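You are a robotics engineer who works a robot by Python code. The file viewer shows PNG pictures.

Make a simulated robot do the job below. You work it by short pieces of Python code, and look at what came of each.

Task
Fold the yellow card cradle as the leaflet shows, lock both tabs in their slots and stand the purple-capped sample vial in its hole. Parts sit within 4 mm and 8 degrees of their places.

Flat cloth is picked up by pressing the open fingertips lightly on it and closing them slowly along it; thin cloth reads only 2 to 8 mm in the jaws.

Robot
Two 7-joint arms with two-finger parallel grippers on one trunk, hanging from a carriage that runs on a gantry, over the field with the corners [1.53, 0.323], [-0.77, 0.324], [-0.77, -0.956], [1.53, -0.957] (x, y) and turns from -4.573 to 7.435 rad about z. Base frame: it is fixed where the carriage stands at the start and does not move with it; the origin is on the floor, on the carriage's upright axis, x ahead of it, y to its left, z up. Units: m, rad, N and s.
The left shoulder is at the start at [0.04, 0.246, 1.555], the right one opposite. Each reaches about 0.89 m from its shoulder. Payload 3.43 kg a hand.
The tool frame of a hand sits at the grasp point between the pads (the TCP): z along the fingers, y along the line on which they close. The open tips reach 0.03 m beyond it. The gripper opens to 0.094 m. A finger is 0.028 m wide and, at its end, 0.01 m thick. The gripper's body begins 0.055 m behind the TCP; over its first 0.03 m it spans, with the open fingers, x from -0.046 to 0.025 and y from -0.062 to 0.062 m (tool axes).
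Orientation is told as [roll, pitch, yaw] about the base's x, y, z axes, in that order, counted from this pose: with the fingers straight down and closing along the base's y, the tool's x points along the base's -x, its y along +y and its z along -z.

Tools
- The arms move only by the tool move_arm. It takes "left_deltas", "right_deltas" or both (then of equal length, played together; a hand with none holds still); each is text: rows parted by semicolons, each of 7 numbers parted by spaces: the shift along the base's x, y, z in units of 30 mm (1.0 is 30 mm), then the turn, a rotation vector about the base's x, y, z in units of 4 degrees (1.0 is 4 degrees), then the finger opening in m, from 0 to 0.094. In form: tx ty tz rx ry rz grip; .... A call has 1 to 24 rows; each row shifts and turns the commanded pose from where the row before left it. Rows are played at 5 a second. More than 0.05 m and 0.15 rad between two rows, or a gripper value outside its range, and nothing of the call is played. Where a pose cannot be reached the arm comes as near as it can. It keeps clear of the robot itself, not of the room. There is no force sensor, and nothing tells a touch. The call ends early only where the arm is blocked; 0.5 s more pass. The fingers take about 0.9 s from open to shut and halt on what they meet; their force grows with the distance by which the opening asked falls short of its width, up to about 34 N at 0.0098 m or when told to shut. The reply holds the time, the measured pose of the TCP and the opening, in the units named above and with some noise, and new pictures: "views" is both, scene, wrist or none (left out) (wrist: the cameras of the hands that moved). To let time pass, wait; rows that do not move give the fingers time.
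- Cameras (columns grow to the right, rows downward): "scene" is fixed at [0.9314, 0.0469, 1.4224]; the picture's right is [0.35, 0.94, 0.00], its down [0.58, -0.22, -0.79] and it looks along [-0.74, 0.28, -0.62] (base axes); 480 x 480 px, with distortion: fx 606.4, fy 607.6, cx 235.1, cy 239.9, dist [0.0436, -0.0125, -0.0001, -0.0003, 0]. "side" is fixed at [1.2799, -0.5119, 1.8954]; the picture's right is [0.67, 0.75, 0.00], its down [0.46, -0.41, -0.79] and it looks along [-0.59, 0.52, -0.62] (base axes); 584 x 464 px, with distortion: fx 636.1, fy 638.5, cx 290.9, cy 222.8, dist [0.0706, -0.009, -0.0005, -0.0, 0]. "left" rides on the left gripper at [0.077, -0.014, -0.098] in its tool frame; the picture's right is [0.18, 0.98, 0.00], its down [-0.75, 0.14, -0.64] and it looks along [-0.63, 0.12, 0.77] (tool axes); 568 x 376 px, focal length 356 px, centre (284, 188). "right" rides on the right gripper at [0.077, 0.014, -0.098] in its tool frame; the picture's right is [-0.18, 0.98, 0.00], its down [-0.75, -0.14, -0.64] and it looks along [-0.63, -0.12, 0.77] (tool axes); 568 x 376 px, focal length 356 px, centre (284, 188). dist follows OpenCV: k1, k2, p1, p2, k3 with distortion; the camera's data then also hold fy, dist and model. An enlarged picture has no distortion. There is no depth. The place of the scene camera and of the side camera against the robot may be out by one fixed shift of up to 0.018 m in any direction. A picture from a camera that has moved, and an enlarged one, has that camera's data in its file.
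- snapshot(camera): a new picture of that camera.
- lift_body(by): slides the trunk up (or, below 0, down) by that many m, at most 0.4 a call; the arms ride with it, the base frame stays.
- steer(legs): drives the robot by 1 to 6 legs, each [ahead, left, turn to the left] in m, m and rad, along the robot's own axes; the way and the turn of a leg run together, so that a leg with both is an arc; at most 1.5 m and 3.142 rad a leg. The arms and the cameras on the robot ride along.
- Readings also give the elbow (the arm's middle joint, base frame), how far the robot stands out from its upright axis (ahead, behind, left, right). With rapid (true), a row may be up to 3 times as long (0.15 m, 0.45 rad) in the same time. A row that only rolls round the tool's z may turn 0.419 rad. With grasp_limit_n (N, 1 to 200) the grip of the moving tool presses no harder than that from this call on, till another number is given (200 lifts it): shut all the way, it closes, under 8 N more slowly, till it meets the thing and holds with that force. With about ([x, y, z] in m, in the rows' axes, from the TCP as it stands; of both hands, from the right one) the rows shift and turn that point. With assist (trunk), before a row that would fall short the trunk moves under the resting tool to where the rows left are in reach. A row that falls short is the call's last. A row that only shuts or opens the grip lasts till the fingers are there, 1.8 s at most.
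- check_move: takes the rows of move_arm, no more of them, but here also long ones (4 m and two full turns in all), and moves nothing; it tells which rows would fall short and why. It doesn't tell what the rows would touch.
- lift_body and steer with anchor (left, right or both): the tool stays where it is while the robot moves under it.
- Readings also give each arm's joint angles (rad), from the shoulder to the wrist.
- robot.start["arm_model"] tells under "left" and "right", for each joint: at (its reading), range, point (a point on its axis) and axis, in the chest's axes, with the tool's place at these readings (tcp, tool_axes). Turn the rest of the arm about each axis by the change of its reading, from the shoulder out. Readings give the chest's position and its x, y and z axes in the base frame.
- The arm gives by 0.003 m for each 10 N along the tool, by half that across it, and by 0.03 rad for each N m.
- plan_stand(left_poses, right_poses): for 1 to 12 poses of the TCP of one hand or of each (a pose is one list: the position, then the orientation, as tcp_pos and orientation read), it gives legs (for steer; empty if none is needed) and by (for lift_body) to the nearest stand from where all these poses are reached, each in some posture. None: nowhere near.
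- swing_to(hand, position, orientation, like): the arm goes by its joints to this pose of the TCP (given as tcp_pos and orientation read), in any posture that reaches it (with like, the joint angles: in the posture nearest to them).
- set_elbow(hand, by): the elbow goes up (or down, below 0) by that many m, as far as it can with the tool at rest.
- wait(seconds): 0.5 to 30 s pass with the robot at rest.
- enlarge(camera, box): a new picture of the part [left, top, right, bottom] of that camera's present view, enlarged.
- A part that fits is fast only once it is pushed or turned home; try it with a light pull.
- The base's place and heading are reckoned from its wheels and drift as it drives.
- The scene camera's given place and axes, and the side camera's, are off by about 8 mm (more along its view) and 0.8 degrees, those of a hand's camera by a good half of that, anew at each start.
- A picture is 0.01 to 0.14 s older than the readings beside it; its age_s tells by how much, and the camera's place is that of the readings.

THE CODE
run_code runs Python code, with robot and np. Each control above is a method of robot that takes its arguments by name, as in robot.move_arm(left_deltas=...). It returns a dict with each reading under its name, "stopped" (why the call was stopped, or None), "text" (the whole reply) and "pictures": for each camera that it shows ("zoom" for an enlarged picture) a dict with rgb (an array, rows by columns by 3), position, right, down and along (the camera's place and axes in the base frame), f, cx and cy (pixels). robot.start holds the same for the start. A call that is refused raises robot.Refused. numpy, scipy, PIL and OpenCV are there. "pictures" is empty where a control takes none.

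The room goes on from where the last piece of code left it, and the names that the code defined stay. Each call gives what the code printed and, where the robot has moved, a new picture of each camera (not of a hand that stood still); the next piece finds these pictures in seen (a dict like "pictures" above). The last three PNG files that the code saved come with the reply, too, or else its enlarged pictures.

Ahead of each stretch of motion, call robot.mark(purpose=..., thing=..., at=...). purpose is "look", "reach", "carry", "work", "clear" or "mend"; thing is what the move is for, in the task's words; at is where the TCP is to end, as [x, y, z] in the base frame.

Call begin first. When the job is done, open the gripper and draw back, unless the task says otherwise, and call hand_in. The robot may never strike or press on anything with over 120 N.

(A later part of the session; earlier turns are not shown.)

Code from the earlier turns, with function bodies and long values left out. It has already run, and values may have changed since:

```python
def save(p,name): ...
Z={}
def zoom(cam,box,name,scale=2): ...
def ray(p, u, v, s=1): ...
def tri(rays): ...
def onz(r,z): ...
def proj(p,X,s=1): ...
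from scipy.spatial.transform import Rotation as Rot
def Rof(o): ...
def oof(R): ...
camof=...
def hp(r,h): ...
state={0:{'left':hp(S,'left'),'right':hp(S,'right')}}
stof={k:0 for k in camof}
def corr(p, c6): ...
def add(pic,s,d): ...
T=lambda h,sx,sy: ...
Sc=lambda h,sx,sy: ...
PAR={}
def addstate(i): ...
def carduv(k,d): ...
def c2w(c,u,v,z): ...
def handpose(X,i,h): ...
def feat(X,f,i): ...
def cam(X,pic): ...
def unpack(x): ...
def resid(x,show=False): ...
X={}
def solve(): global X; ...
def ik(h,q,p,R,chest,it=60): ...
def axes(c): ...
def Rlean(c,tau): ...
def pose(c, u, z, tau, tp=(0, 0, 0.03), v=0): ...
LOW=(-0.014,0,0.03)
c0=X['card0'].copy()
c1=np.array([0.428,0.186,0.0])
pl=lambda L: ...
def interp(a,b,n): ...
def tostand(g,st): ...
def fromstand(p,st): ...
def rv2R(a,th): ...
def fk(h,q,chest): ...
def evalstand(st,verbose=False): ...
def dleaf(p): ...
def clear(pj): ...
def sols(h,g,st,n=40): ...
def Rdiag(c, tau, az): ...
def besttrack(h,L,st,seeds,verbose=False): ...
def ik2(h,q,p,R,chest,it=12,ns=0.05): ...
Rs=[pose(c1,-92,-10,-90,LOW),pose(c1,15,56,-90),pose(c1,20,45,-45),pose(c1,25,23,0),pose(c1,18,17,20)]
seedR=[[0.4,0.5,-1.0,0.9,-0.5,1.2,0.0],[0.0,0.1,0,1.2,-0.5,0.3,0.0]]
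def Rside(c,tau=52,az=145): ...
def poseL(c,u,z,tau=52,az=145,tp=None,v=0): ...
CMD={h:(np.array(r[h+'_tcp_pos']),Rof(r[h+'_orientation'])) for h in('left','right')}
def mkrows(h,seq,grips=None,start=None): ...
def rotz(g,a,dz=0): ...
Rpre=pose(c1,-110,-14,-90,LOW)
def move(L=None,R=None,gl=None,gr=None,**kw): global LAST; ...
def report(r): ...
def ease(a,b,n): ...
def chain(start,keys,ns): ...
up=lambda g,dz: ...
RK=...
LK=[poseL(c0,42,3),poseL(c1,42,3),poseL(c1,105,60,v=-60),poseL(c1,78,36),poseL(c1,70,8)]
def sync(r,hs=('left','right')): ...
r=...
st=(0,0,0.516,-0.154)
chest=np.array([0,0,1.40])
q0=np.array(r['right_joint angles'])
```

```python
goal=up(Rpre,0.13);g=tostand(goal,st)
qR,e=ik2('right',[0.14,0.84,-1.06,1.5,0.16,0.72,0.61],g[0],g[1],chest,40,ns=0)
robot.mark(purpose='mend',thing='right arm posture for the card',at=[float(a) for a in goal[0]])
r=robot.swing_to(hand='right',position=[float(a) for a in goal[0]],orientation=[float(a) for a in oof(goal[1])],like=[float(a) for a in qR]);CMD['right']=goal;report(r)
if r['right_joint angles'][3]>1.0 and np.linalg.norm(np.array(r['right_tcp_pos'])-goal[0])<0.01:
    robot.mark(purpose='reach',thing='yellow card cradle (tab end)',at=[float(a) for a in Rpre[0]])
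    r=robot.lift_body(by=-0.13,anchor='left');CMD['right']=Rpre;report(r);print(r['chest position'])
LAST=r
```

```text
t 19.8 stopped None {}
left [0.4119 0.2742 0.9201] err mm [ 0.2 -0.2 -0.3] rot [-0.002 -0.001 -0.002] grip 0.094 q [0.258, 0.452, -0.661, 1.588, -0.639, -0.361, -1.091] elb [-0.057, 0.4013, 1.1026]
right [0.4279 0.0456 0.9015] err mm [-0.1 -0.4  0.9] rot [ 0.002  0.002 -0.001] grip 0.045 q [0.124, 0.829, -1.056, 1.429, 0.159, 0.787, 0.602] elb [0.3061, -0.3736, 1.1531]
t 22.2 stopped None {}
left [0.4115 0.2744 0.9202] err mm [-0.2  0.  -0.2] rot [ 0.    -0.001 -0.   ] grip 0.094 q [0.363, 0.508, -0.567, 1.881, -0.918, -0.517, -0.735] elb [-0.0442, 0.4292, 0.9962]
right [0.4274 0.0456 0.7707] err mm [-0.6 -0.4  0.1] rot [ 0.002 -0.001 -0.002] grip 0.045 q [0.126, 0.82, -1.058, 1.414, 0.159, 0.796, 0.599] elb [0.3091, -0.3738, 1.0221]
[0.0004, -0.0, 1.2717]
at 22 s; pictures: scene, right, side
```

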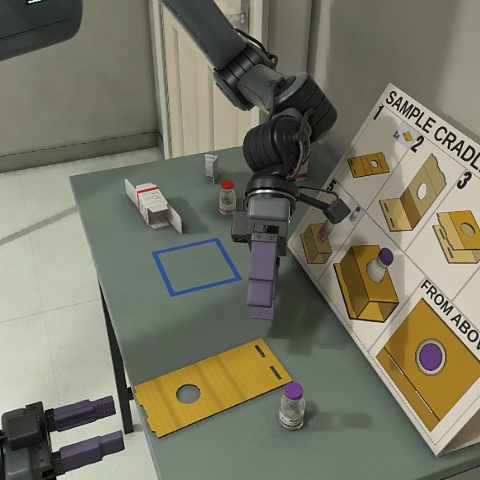

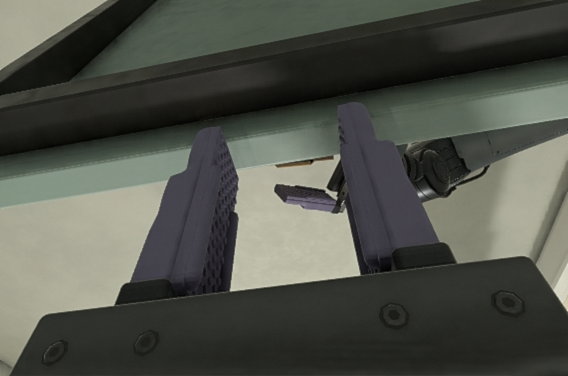

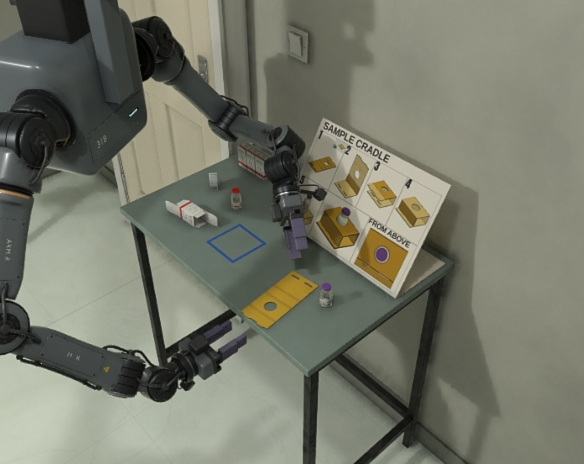

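```python
def newstate(r=None):
    r=r or LAST;i=max(state)+1;state[i]={h:hp(r,h) for h in('left','right')};addstate(i);return i
def zoomc(c,box,name,i,scale=2):
    zoom(c,box,name,scale);camof[name]=c;stof[name]=i
i1=newstate()
zoomc('scene',[10,375,130,480],'a1',i1);zoomc('scene',[205,215,315,325],'a2',i1);zoomc('left',[15,0,315,220],'a3',i1)
```

```text
at 22 s; pictures: a1.png, a2.png, a3.png
```

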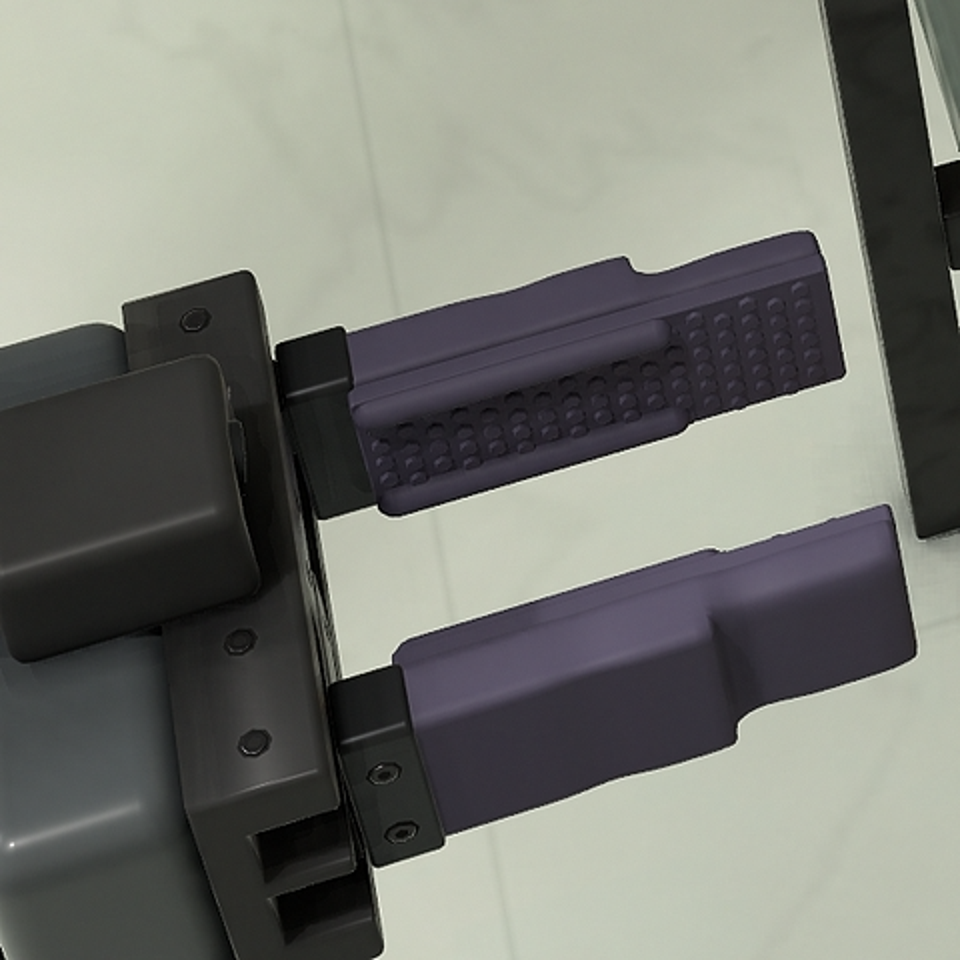

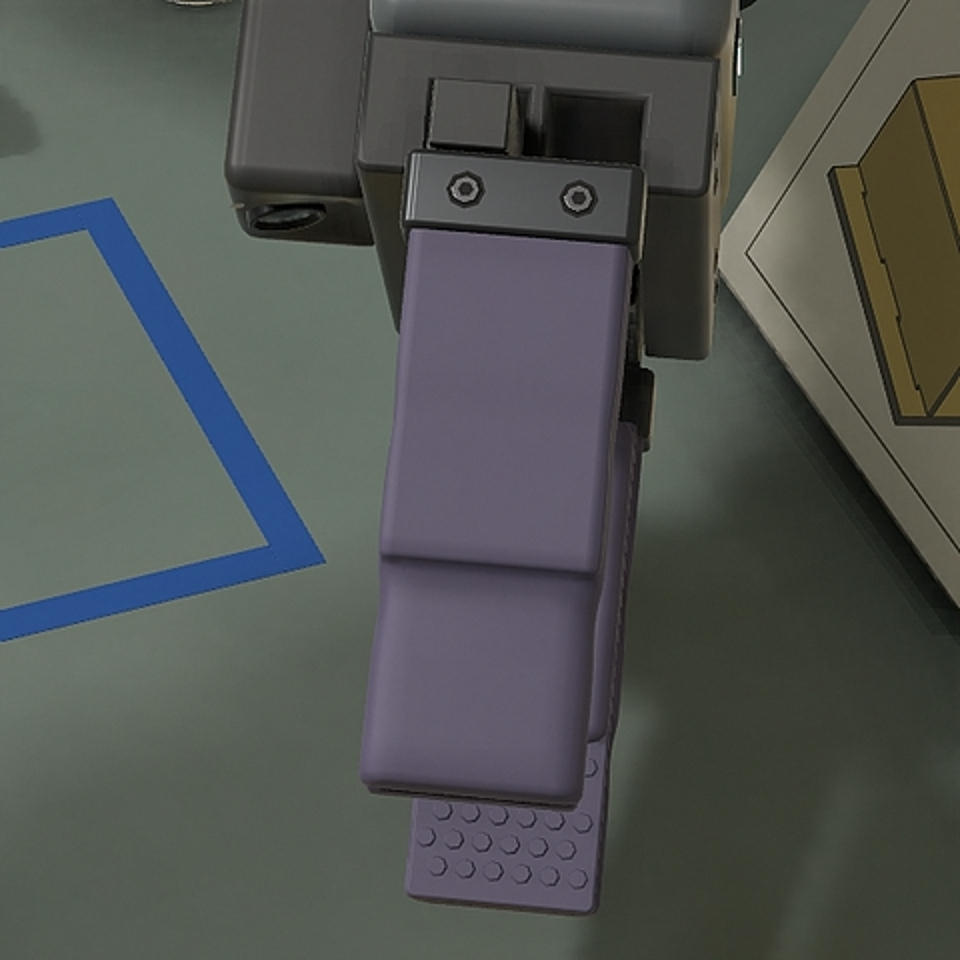

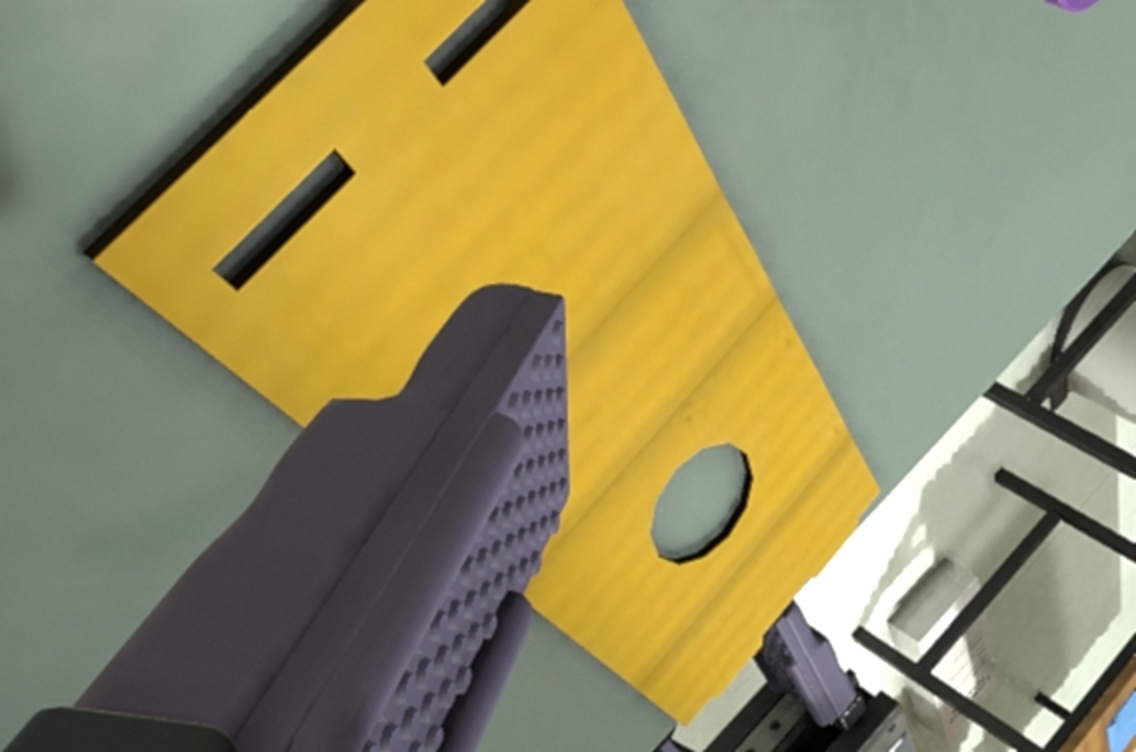

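```python
zoomc('side',[175,310,275,390],'a4',i1);zoomc('side',[250,180,350,265],'a5',i1)
```

```text
at 22 s; pictures: a4.png, a5.png
```

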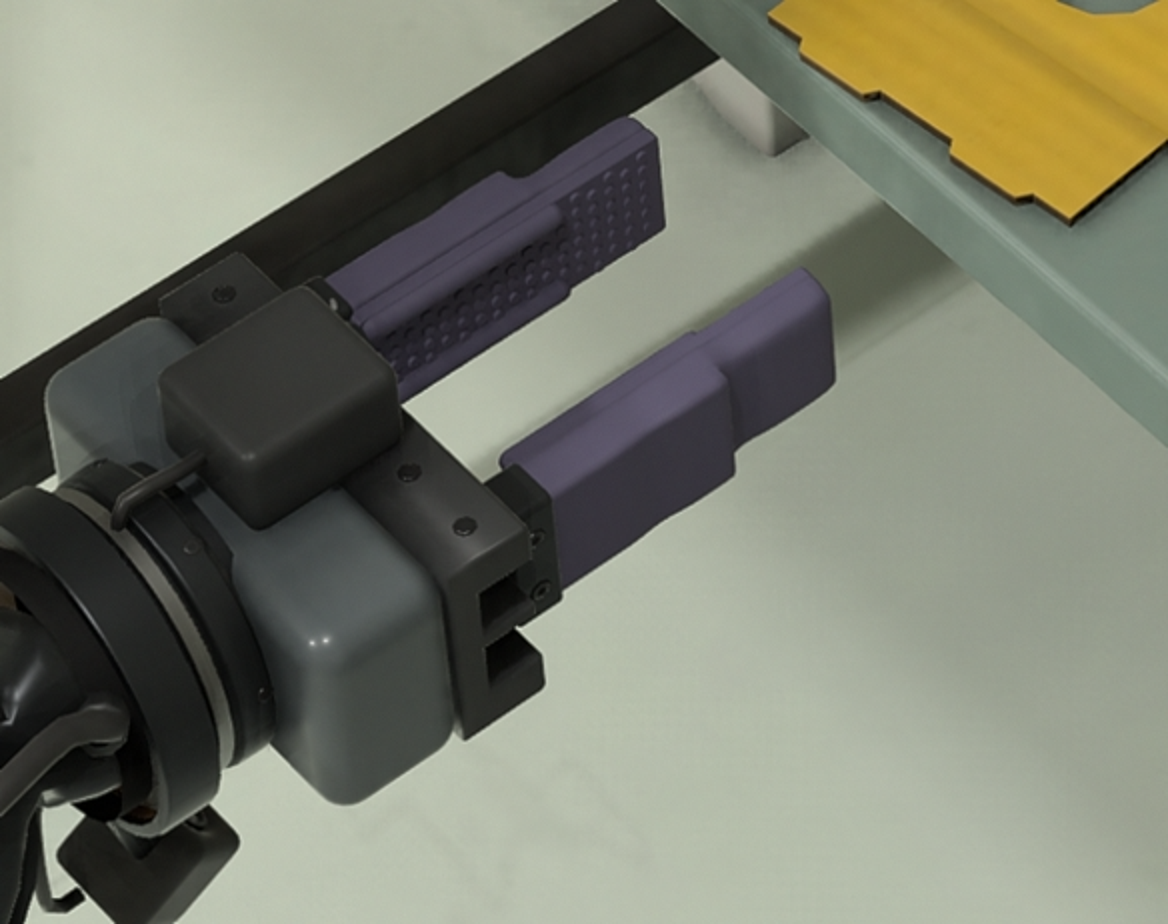

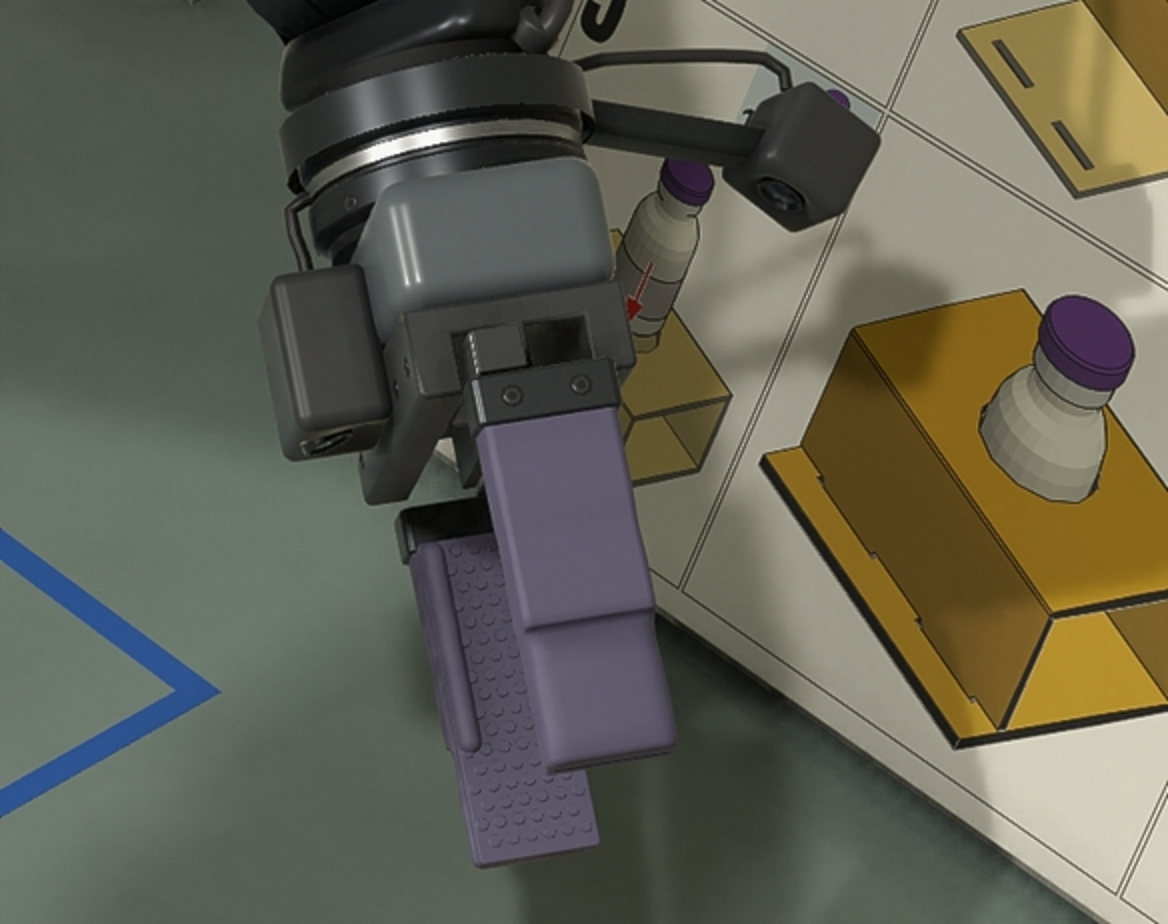

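```python
add('a1',2,{T('right',-1,1):(828,276),T('right',1,1):(846,373),T('right',-1,-1):(890,505),Sc('right',-1,2):(195,321),Sc('right',-1,-1):(240,641),Sc('right',-1,-2):(254,742)})
add('a4',2,{T('right',-1,1):(657,138),T('right',1,1):(665,227),T('right',-1,-1):(805,268),Sc('right',-1,2):(224,294),Sc('right',-1,-1):(408,473),Sc('right',-1,-2):(464,526)})
add('a2',2,{T('left',-1,-1):(406,897),T('left',1,-1):(598,910),('tab','bl3'):(326,562)})
add('a5',2,{T('left',-1,-1):(474,862),T('left',1,-1):(599,844),('tab','bl3'):(221,691)})
PAR['bl3']=(np.array([.25,.3]),np.ones(2))
C0=lambda k:('card',0,k)
add('a3',2,{C0('base_-x'):(92,259),C0('slot1_a'):(214,270),C0('slot1_b'):(237,291),C0('slot1_c'):(335,150),C0('slot1_d'):(355,173),C0('slot2_a'):(424,63),C0('slot2_b'):(443,86),C0('tab_+x'):(879,490),C0('tab_-x'):(686,727),C0('c1_+x'):(720,190),C0('c2_+x'):(777,295)})
PAR['odo']=(np.zeros(3),np.array([.005,.005,.02]))
def handpose(X,i,h):
    p,R,g=state[i][h];e=X[('st',i,h)]
    p=p+e[:3];R=Rot.from_rotvec(e[3:]).as_matrix()@R
    if i==0:
        o=X['odo'];Q=Rot.from_euler('z',o[2]).as_matrix();p=Q@p+[o[0],o[1],0];R=Q@R
    return p,R,g
def cam(X,pic):
    c=camof[pic];q=corr(Z[pic],X[c])
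    if c in('left','right'):
        i=stof[pic];p,R,g=state[i][c];p2,R2,_=handpose(X,i,c);dR=R2@R.T
        q['position']=p2+dR@(q['position']-p)
        for a in('right','down','along'): q[a]=dR@q[a]
    return q
sd=solve()
for k in X: print(k,X[k],'+-',sd[k])
st=(0,0,0.516,-0.282);chest=np.array([0,0,1.272]);q=np.array(LAST['left_joint angles']);cur=tostand(CMD['left'],st)
for g in LK:
    g=tostand(g,st)
    for pp,RR in interp(cur,g,6): q,e=ik2('left',q,pp,RR,chest,6,ns=0)
    cur=g;pj=fromstand(fk('left',q,chest)[2],st);print(np.round(q,2),pj[3],pj[4],pj[5])
print('red cap',tri([ray(cam(X,'scene0'),227,185),ray(cam(X,'side0'),236,190)]),'box top',tri([ray(cam(X,'scene0'),265,125),ray(cam(X,'side0'),237,146)]))
```

```text
big w1 ('tip', 'left', 1, -1) [-0.5835 -6.3797]
big w1 ('tip', 'left', -1, -1) [-2.2279 -7.9405]
big w2 ('tip', 'right', -1, 1) [-1.5354 -5.7969]
big a1 ('tip', 'right', -1, 1) [-1.4567 -6.8708]
big a2 ('tip', 'left', -1, -1) [-6.4595 -7.421 ]
big a2 ('tip', 'left', 1, -1) [-15.6985  -2.1313]
rms 0.7754866763199949
scene [-0.0048 -0.0037  0.0048  0.0146  0.0001 -0.0063] +- [0.0014 0.0013 0.0012 0.0014 0.0018 0.0014]
side [-0.0074 -0.0107  0.0045 -0.0029  0.0024  0.0021] +- [0.0026 0.002  0.0025 0.0012 0.0017 0.0015]
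left [ 0.0007 -0.0002 -0.0033  0.0014  0.002  -0.0086] +- [0.0002 0.0004 0.0005 0.0014 0.0013 0.0014]
right [-0.0039 -0.0027 -0.0015  0.0054  0.0081  0.0063] +- [0.0002 0.0004 0.0005 0.0024 0.0019 0.002 ]
card0 [0.4343 0.2244 0.1183] +- [0.0005 0.0006 0.0019]
ztop [0.8021] +- [0.0004]
th [0.0032] +- [0.0007]
dim [ 0.0419  0.0694  0.0535  0.0579  0.0091  0.0328 -0.0318 -0.0879 -0.1172 -0.1201  0.01    0.0321  0.0119  0.03   -0.06  ] +- [0.0001 0.0004 0.0004 0.0004 0.0001 0.0001 0.0005 0.0005 0.0004 0.0004 0.0001 0.0002 0.0001 0.0001 0.0004]
tip [0.0137 0.0011 0.0299] +- [0.0001 0.0001 0.0004]
scr [ 0.0244  0.0217  0.0394 -0.0645] +- [0.0002 0.0001 0.0001 0.0005]
cap [0.5215 0.2703 0.8583] +- [0.0006 0.0006 0.0006]
lf_b+ [0.625  0.4053 0.8049] +- [0.0017 0.0019 0.0023]
lf_b- [0.2082 0.4053 0.8073] +- [0.0132 0.0098 0.0128]
lf_t- [0.2046 0.5575 1.0649] +- [0.0104 0.0101 0.0078]
bl1 [0.1414 0.1927] +- [0.0011 0.0008]
bl2 [0.1491 0.2007] +- [0.0011 0.0008]
tcorner [0.6371 0.1043] +- [0.0017 0.0015]
('st', 0, 'left') [-0.0002 -0.0003  0.0001  0.0016  0.0004 -0.0016] +- [0.0005 0.0005 0.0004 0.0011 0.0013 0.0015]
('st', 0, 'right') [ 0.0002  0.0003 -0.0001  0.0006 -0.0008  0.0001] +- [0.0005 0.0005 0.0004 0.0012 0.0014 0.0014]
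('st', 1, 'left') [-0.0001 -0.0002  0.0004 -0.0053  0.001  -0.0007] +- [0.0004 0.0004 0.0004 0.0027 0.0016 0.0014]
('st', 1, 'right') [ 0.0001  0.0002 -0.0005  0.     -0.0001  0.0006] +- [0.0004 0.0004 0.0005 0.0014 0.0015 0.0014]
bl3 [0.2564 0.3092] +- [0.001  0.0007]
odo [-0.0015  0.0001  0.0012] +- [0.0009 0.0011 0.0021]
[ 0.28  0.46 -0.64  1.67 -0.71 -0.42 -1.01] [-0.0575  0.4057  0.9798] [0.2267 0.3941 0.9679] [0.2827 0.3446 0.9449]
[ 0.31  0.43 -0.68  1.66 -0.77 -0.4  -1.03] [-0.0433  0.4012  0.9789] [0.2403 0.3783 0.969 ] [0.291  0.3239 0.9449]
[ 0.25  0.66 -0.53  1.9  -0.92 -0.31 -0.85] [-0.1005  0.4503  1.0098] [0.183  0.4398 1.0336] [0.231  0.3869 1.0019]
[ 0.36  0.49 -0.63  1.7  -0.87 -0.36 -0.94] [-0.0424  0.4244  0.9936] [0.2419 0.4142 1.0053] [0.291  0.3599 0.9779]
[ 0.34  0.47 -0.65  1.64 -0.81 -0.35 -1.02] [-0.0442  0.4144  0.9867] [0.2402 0.4046 0.9773] [0.291  0.3519 0.9499]
red cap (array([0.0788, 0.3482, 0.8603]), [np.float64(0.0011132202212642756), np.float64(0.0011132202212647034)]) box top (array([-0.103 ,  0.495 ,  0.8622]), [np.float64(0.0006178218915610757), np.float64(0.0006178218915611611)])
at 22 s; pictures: none, as the robot has not moved
```

```python
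c0=X['card0'].copy();ZT=0.7992
g=poseL(c0,42,1.5)
robot.mark(purpose='reach',thing='yellow card cradle (base panel)',at=[float(a) for a in g[0]])
seq=chain(CMD['left'],[poseL(c0,42,45),poseL(c0,42,12),poseL(c0,42,4),g],[7,4,2,2])
r=move(L=seq,gl=0.0)
i2=newstate();zoomc('scene',[190,280,330,420],'b1',i2);zoomc('left',[100,0,400,220],'b2',i2)
```

```text
t 25.5 stopped None {"left joints allow a turn about the tool's z of": [2.967, -3.142]}
left [0.4153 0.2749 0.8284] err mm [1.4 0.5 1.4] rot [ 0.002 -0.006 -0.002] grip 0.0 q [0.283, 0.476, -0.644, 1.676, -0.7, -0.408, -1.002] elb [-0.0574, 0.4096, 0.9798]
right [0.4274 0.0456 0.7705] err mm [-0.6 -0.4 -0.1] rot [ 0.002 -0.001 -0.003] grip 0.045 q [0.126, 0.82, -1.059, 1.412, 0.159, 0.796, 0.599] elb [0.3091, -0.3738, 1.0221]
at 26 s; pictures: scene, left, side, b1.png, b2.png
```

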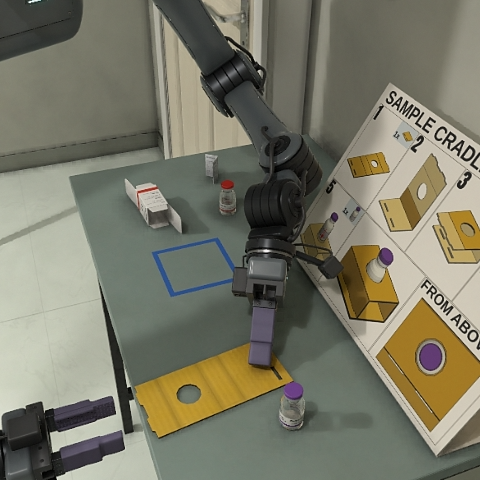

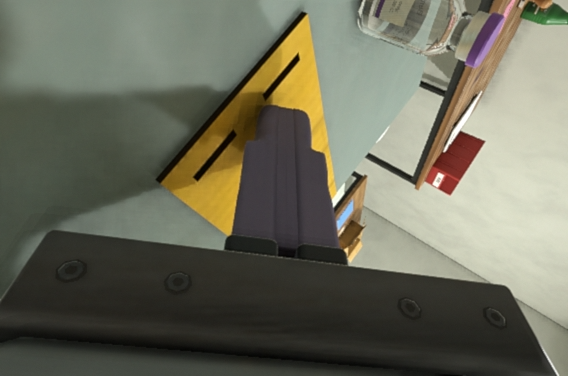

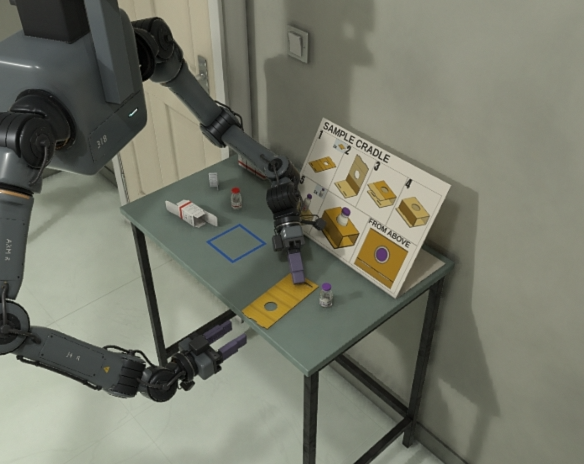

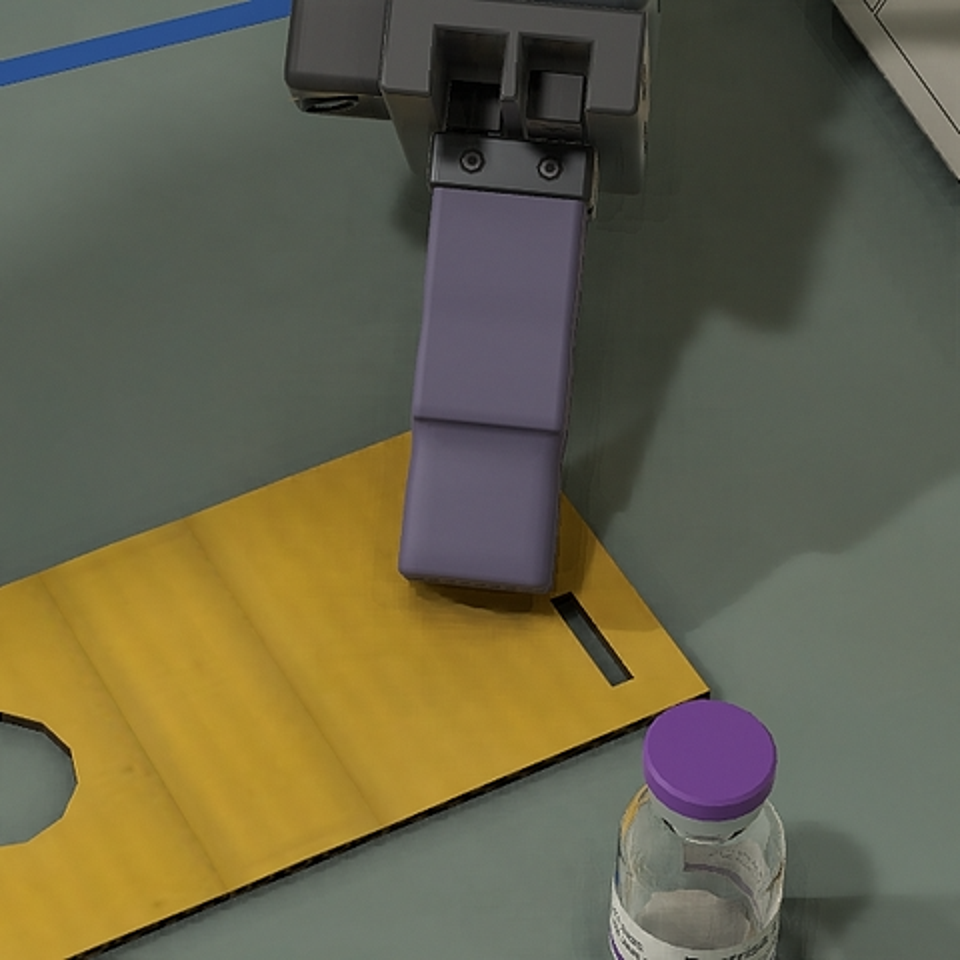

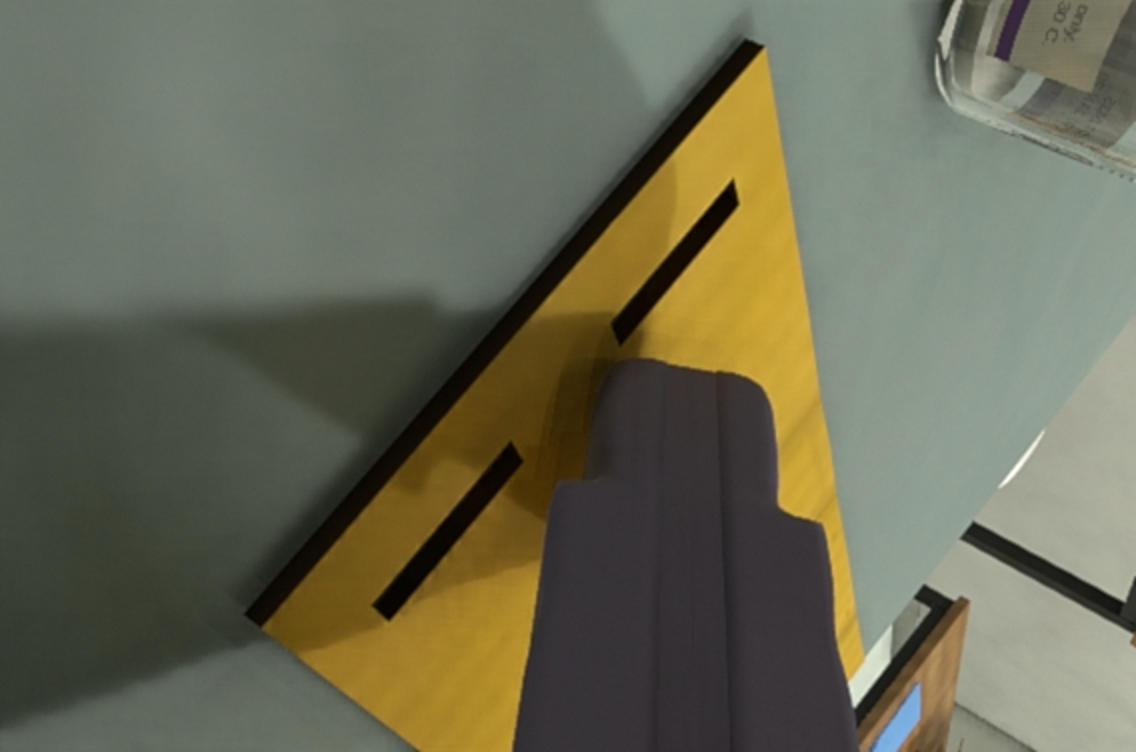

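```python
s=robot.snapshot(camera='left');print(s.keys())
robot.mark(purpose='work',thing='yellow card cradle (press the base panel)',at=[float(a) for a in poseL(c0,42,0)[0]])
r=move(L=[poseL(c0,42,0.0)])
```

```text
dict_keys(['stopped', 'text', 'taken', 'pictures'])
t 25.9 stopped None {"left joints allow a turn about the tool's z of": [2.967, -3.142]}
left [0.4153 0.275  0.8282] err mm [1.4 0.6 2.7] rot [ 0.002 -0.007 -0.002] grip 0.0 q [0.283, 0.476, -0.644, 1.674, -0.698, -0.407, -1.005] elb [-0.0574, 0.4096, 0.9798]
right [0.4272 0.0458 0.7704] err mm [-0.8 -0.2 -0.2] rot [ 0.002 -0.     0.001] grip 0.045 q [0.126, 0.82, -1.059, 1.412, 0.159, 0.796, 0.599] elb [0.3091, -0.3738, 1.0221]
at 26 s; pictures: scene, right, side
```

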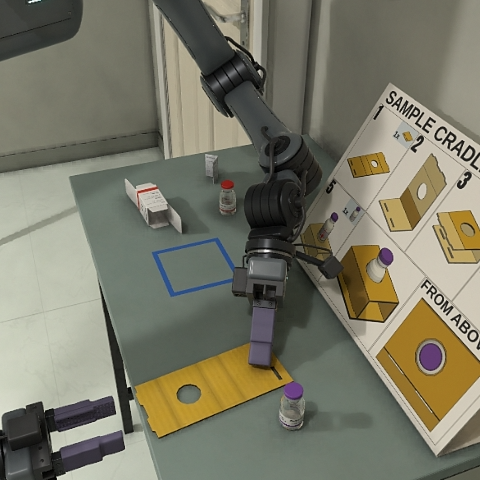

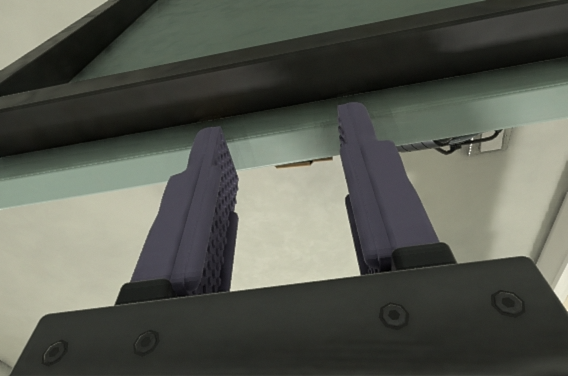

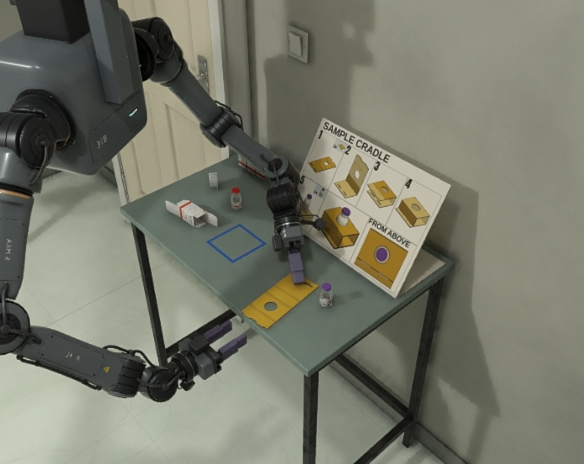

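```python
g=poseL(c1,42,1.0)
robot.mark(purpose='work',thing='yellow card cradle (slide its end over the edge)',at=[float(a) for a in g[0]])
r=move(L=ease(poseL(c0,42,1.0),g,8))
i3=newstate();zoomc('scene',[85,320,295,470],'c1',i3);zoomc('left',[100,0,400,220],'c2',i3);zoomc('side',[215,255,335,350],'c3',i3)
```

```text
t 27.9 stopped None {"left joints allow a turn about the tool's z of": [2.967, -3.316]}
left [0.4153 0.2388 0.8287] err mm [1.6 0.8 2.2] rot [ 0.002 -0.007  0.001] grip 0.0 q [0.312, 0.438, -0.679, 1.663, -0.764, -0.393, -1.03] elb [-0.0433, 0.403, 0.9756]
right [0.4276 0.0457 0.7707] err mm [-0.4 -0.3  0.1] rot [ 0.002 -0.001 -0.002] grip 0.045 q [0.124, 0.827, -1.058, 1.424, 0.159, 0.789, 0.6] elb [0.3087, -0.3755, 1.0225]
at 28 s; pictures: scene, right, left, side, c1.png, c2.png, c3.png
```

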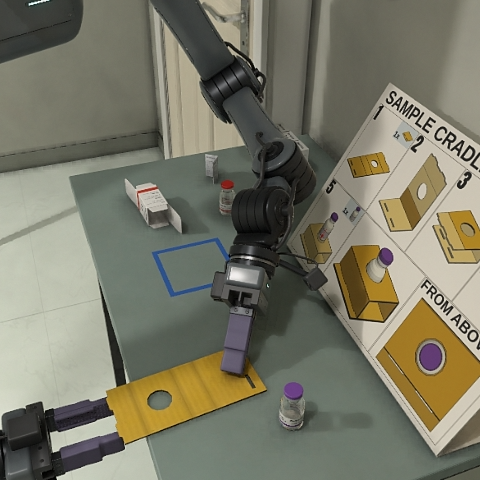

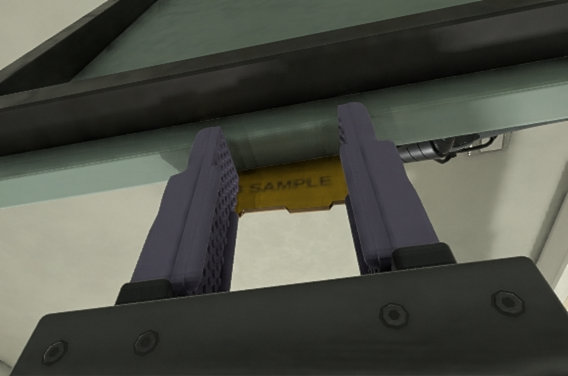

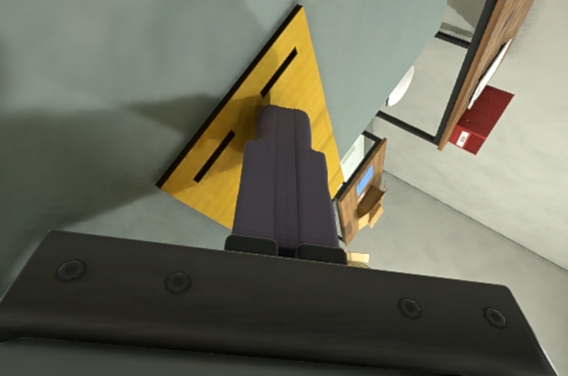

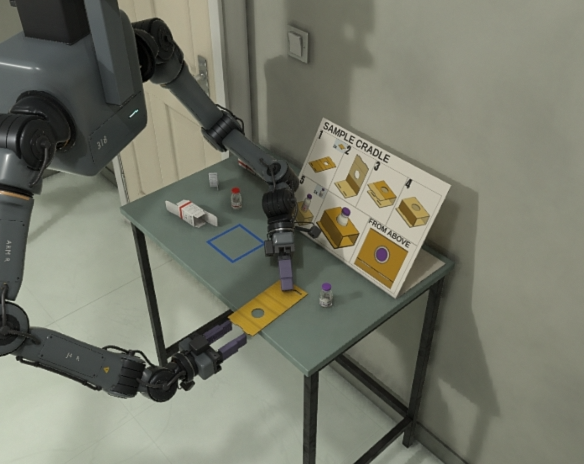

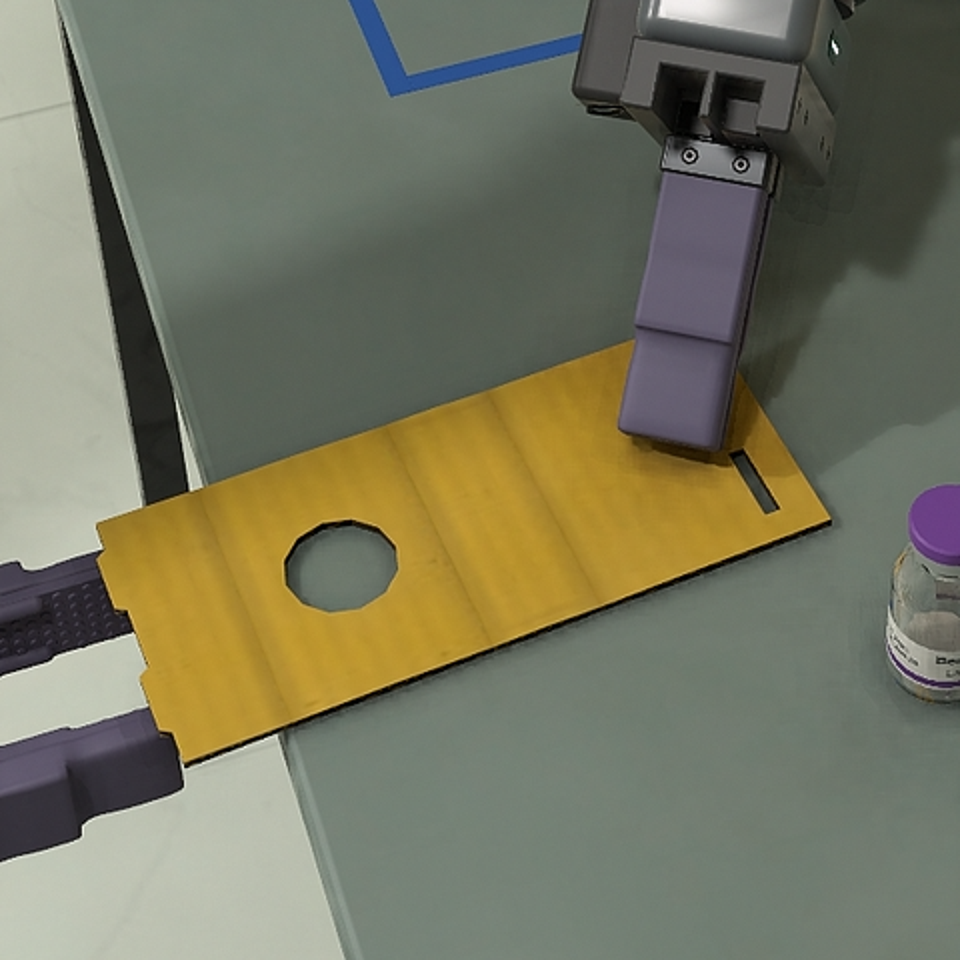

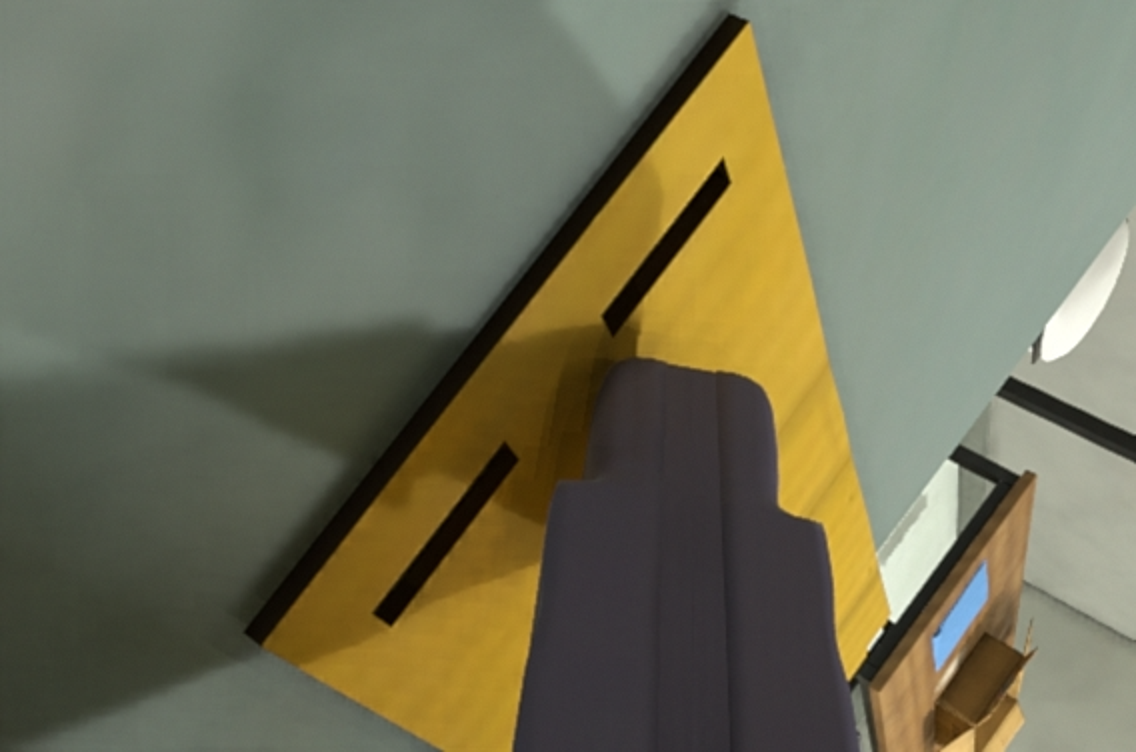

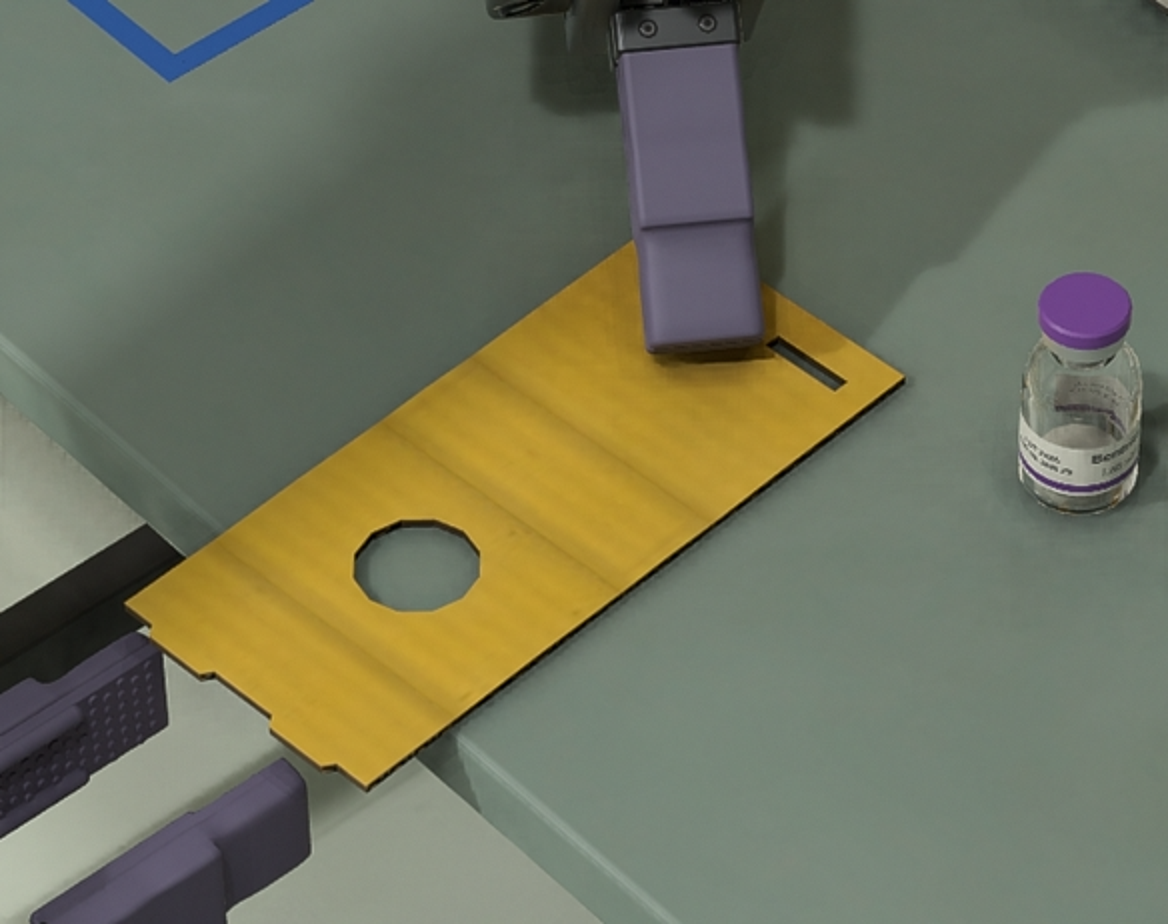

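```python
PAR['card1']=(np.array([.428,.186,0.03]),np.ones(3))
C1=lambda k:('card',1,k)
add('c1',2,{C1('tab_-x'):(96,523),C1('tab_+x'):(185,763),C1('base_+x'):(831,519),C1('slot2_a'):(744,449),C1('slot2_c'):(780,510),C1('slot2_d'):(764,514),C1('hole'):(341,566),C1('c1_-x'):(490,389),C1('c1_+x'):(600,603),C1('c2_-x'):(387,424),C1('c2_+x'):(493,644),C1('c3_-x'):(197,490),C1('c3_+x'):(291,722)})
add('c3',2,{C1('tab_-x'):(124,604),C1('tab_+x'):(367,786),C1('base_+x'):(905,377),C1('slot2_a'):(778,337),C1('slot2_c'):(847,382),C1('slot2_d'):(836,391),C1('hole'):(417,565)})
add('c2',2,{C1('base_-x'):(262,645),C1('base_+x'):(748,22),C1('slot1_a'):(373,614),C1('slot1_b'):(391,627),C1('slot1_c'):(504,442),C1('slot1_d'):(518,458),C1('slot2_a'):(602,318),C1('slot2_b'):(613,336),C1('slot2_c'):(724,158),C1('slot2_d'):(731,182),C1('tab_+x'):(889,615)})
add('b2',2,{C0('base_-x'):(262,626),C0('base_+x'):(765,47),C0('slot1_a'):(372,606),C0('slot1_b'):(390,621),C0('slot1_c'):(511,441),C0('slot1_d'):(523,461),C0('slot2_a'):(611,325),C0('slot2_b'):(621,346),C0('slot2_c'):(734,179),C0('slot2_d'):(739,203)})
sd=solve()
for k in['card0','card1','ztop','dim','left','cap',('st',i2,'left'),('st',i3,'left')]: print(k,X[k],'+-',sd[k])
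```

```text
big w1 ('tip', 'left', 1, -1) [-0.8218 -5.9858]
big w1 ('tip', 'left', -1, -1) [-2.2167 -7.761 ]
big w2 ('tip', 'right', -1, 1) [-1.5409 -5.9384]
big a1 ('tip', 'right', -1, 1) [-1.4263 -7.1972]
big a2 ('tip', 'left', -1, -1) [-6.8984 -7.6223]
big a2 ('tip', 'left', 1, -1) [-16.2455  -2.3633]
big a5 ('tip', 'left', 1, -1) [-5.3823 -0.6933]
rms 0.756488817937073
card0 [0.4352 0.224  0.117 ] +- [0.0004 0.0005 0.0018]
card1 [0.4342 0.1879 0.0764] +- [0.0004 0.0005 0.0022]
ztop [0.8025] +- [0.0003]
dim [ 0.0418  0.0694  0.0535  0.0579  0.0091  0.0329 -0.0318 -0.0879 -0.1171 -0.1201  0.01    0.0321  0.0119  0.03   -0.06  ] +- [0.0001 0.0004 0.0004 0.0004 0.0001 0.0001 0.0005 0.0005 0.0004 0.0004 0.0001 0.0001 0.0001 0.0001 0.0004]
left [ 0.0008  0.0001 -0.0036  0.0013  0.0017 -0.0074] +- [0.0002 0.0004 0.0005 0.0014 0.0012 0.0012]
cap [0.5225 0.2697 0.8587] +- [0.0006 0.0005 0.0005]
('st', 2, 'left') [-0.0019 -0.      0.0001  0.0001 -0.0004 -0.0002] +- [0.0004 0.0004 0.0003 0.0015 0.0014 0.0014]
('st', 3, 'left') [-0.0003  0.0005 -0.0003  0.0003 -0.0005  0.0002] +- [0.0004 0.0004 0.0003 0.0014 0.0014 0.0014]
at 28 s; pictures: none, as the robot has not moved
```

```python
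c1=X['card1'].copy();ZT=0.7994
path=[(-103,-10),(-97,-2),(-96,10),(-95,23),(-92,36),(-85,48),(-74,57),(-61,63),(-47,67),(-33,69),(-24,70),(-20,70)]
seq=[pose(c1,u,z,-90,LOW) for u,z in path]
robot.mark(purpose='work',thing='yellow card cradle (first fold)',at=[float(a) for a in pose(c1,12,70,-90,LOW)[0]])
r=move(R=seq)
i4=newstate();zoomc('scene',[130,270,290,430],'e1',i4);zoomc('side',[215,245,325,340],'e2',i4)
```

```text
t 30.7 stopped None {"right joints allow a turn about the tool's z of": [3.142, -4.189]}
left [0.4158 0.2379 0.8296] err mm [ 2.1 -0.1  3.1] rot [-0.002 -0.006 -0.003] grip 0.0 q [0.316, 0.436, -0.681, 1.662, -0.771, -0.393, -1.026] elb [-0.041, 0.4032, 0.9772]
right [0.4374 0.137  0.8564] err mm [-0.7 -1.1  1. ] rot [-0.    -0.     0.001] grip 0.045 q [0.295, 0.812, -1.052, 1.62, -0.002, 0.562, 0.639] elb [0.346, -0.35, 1.0319]
at 31 s; pictures: scene, right, side, e1.png, e2.png
```

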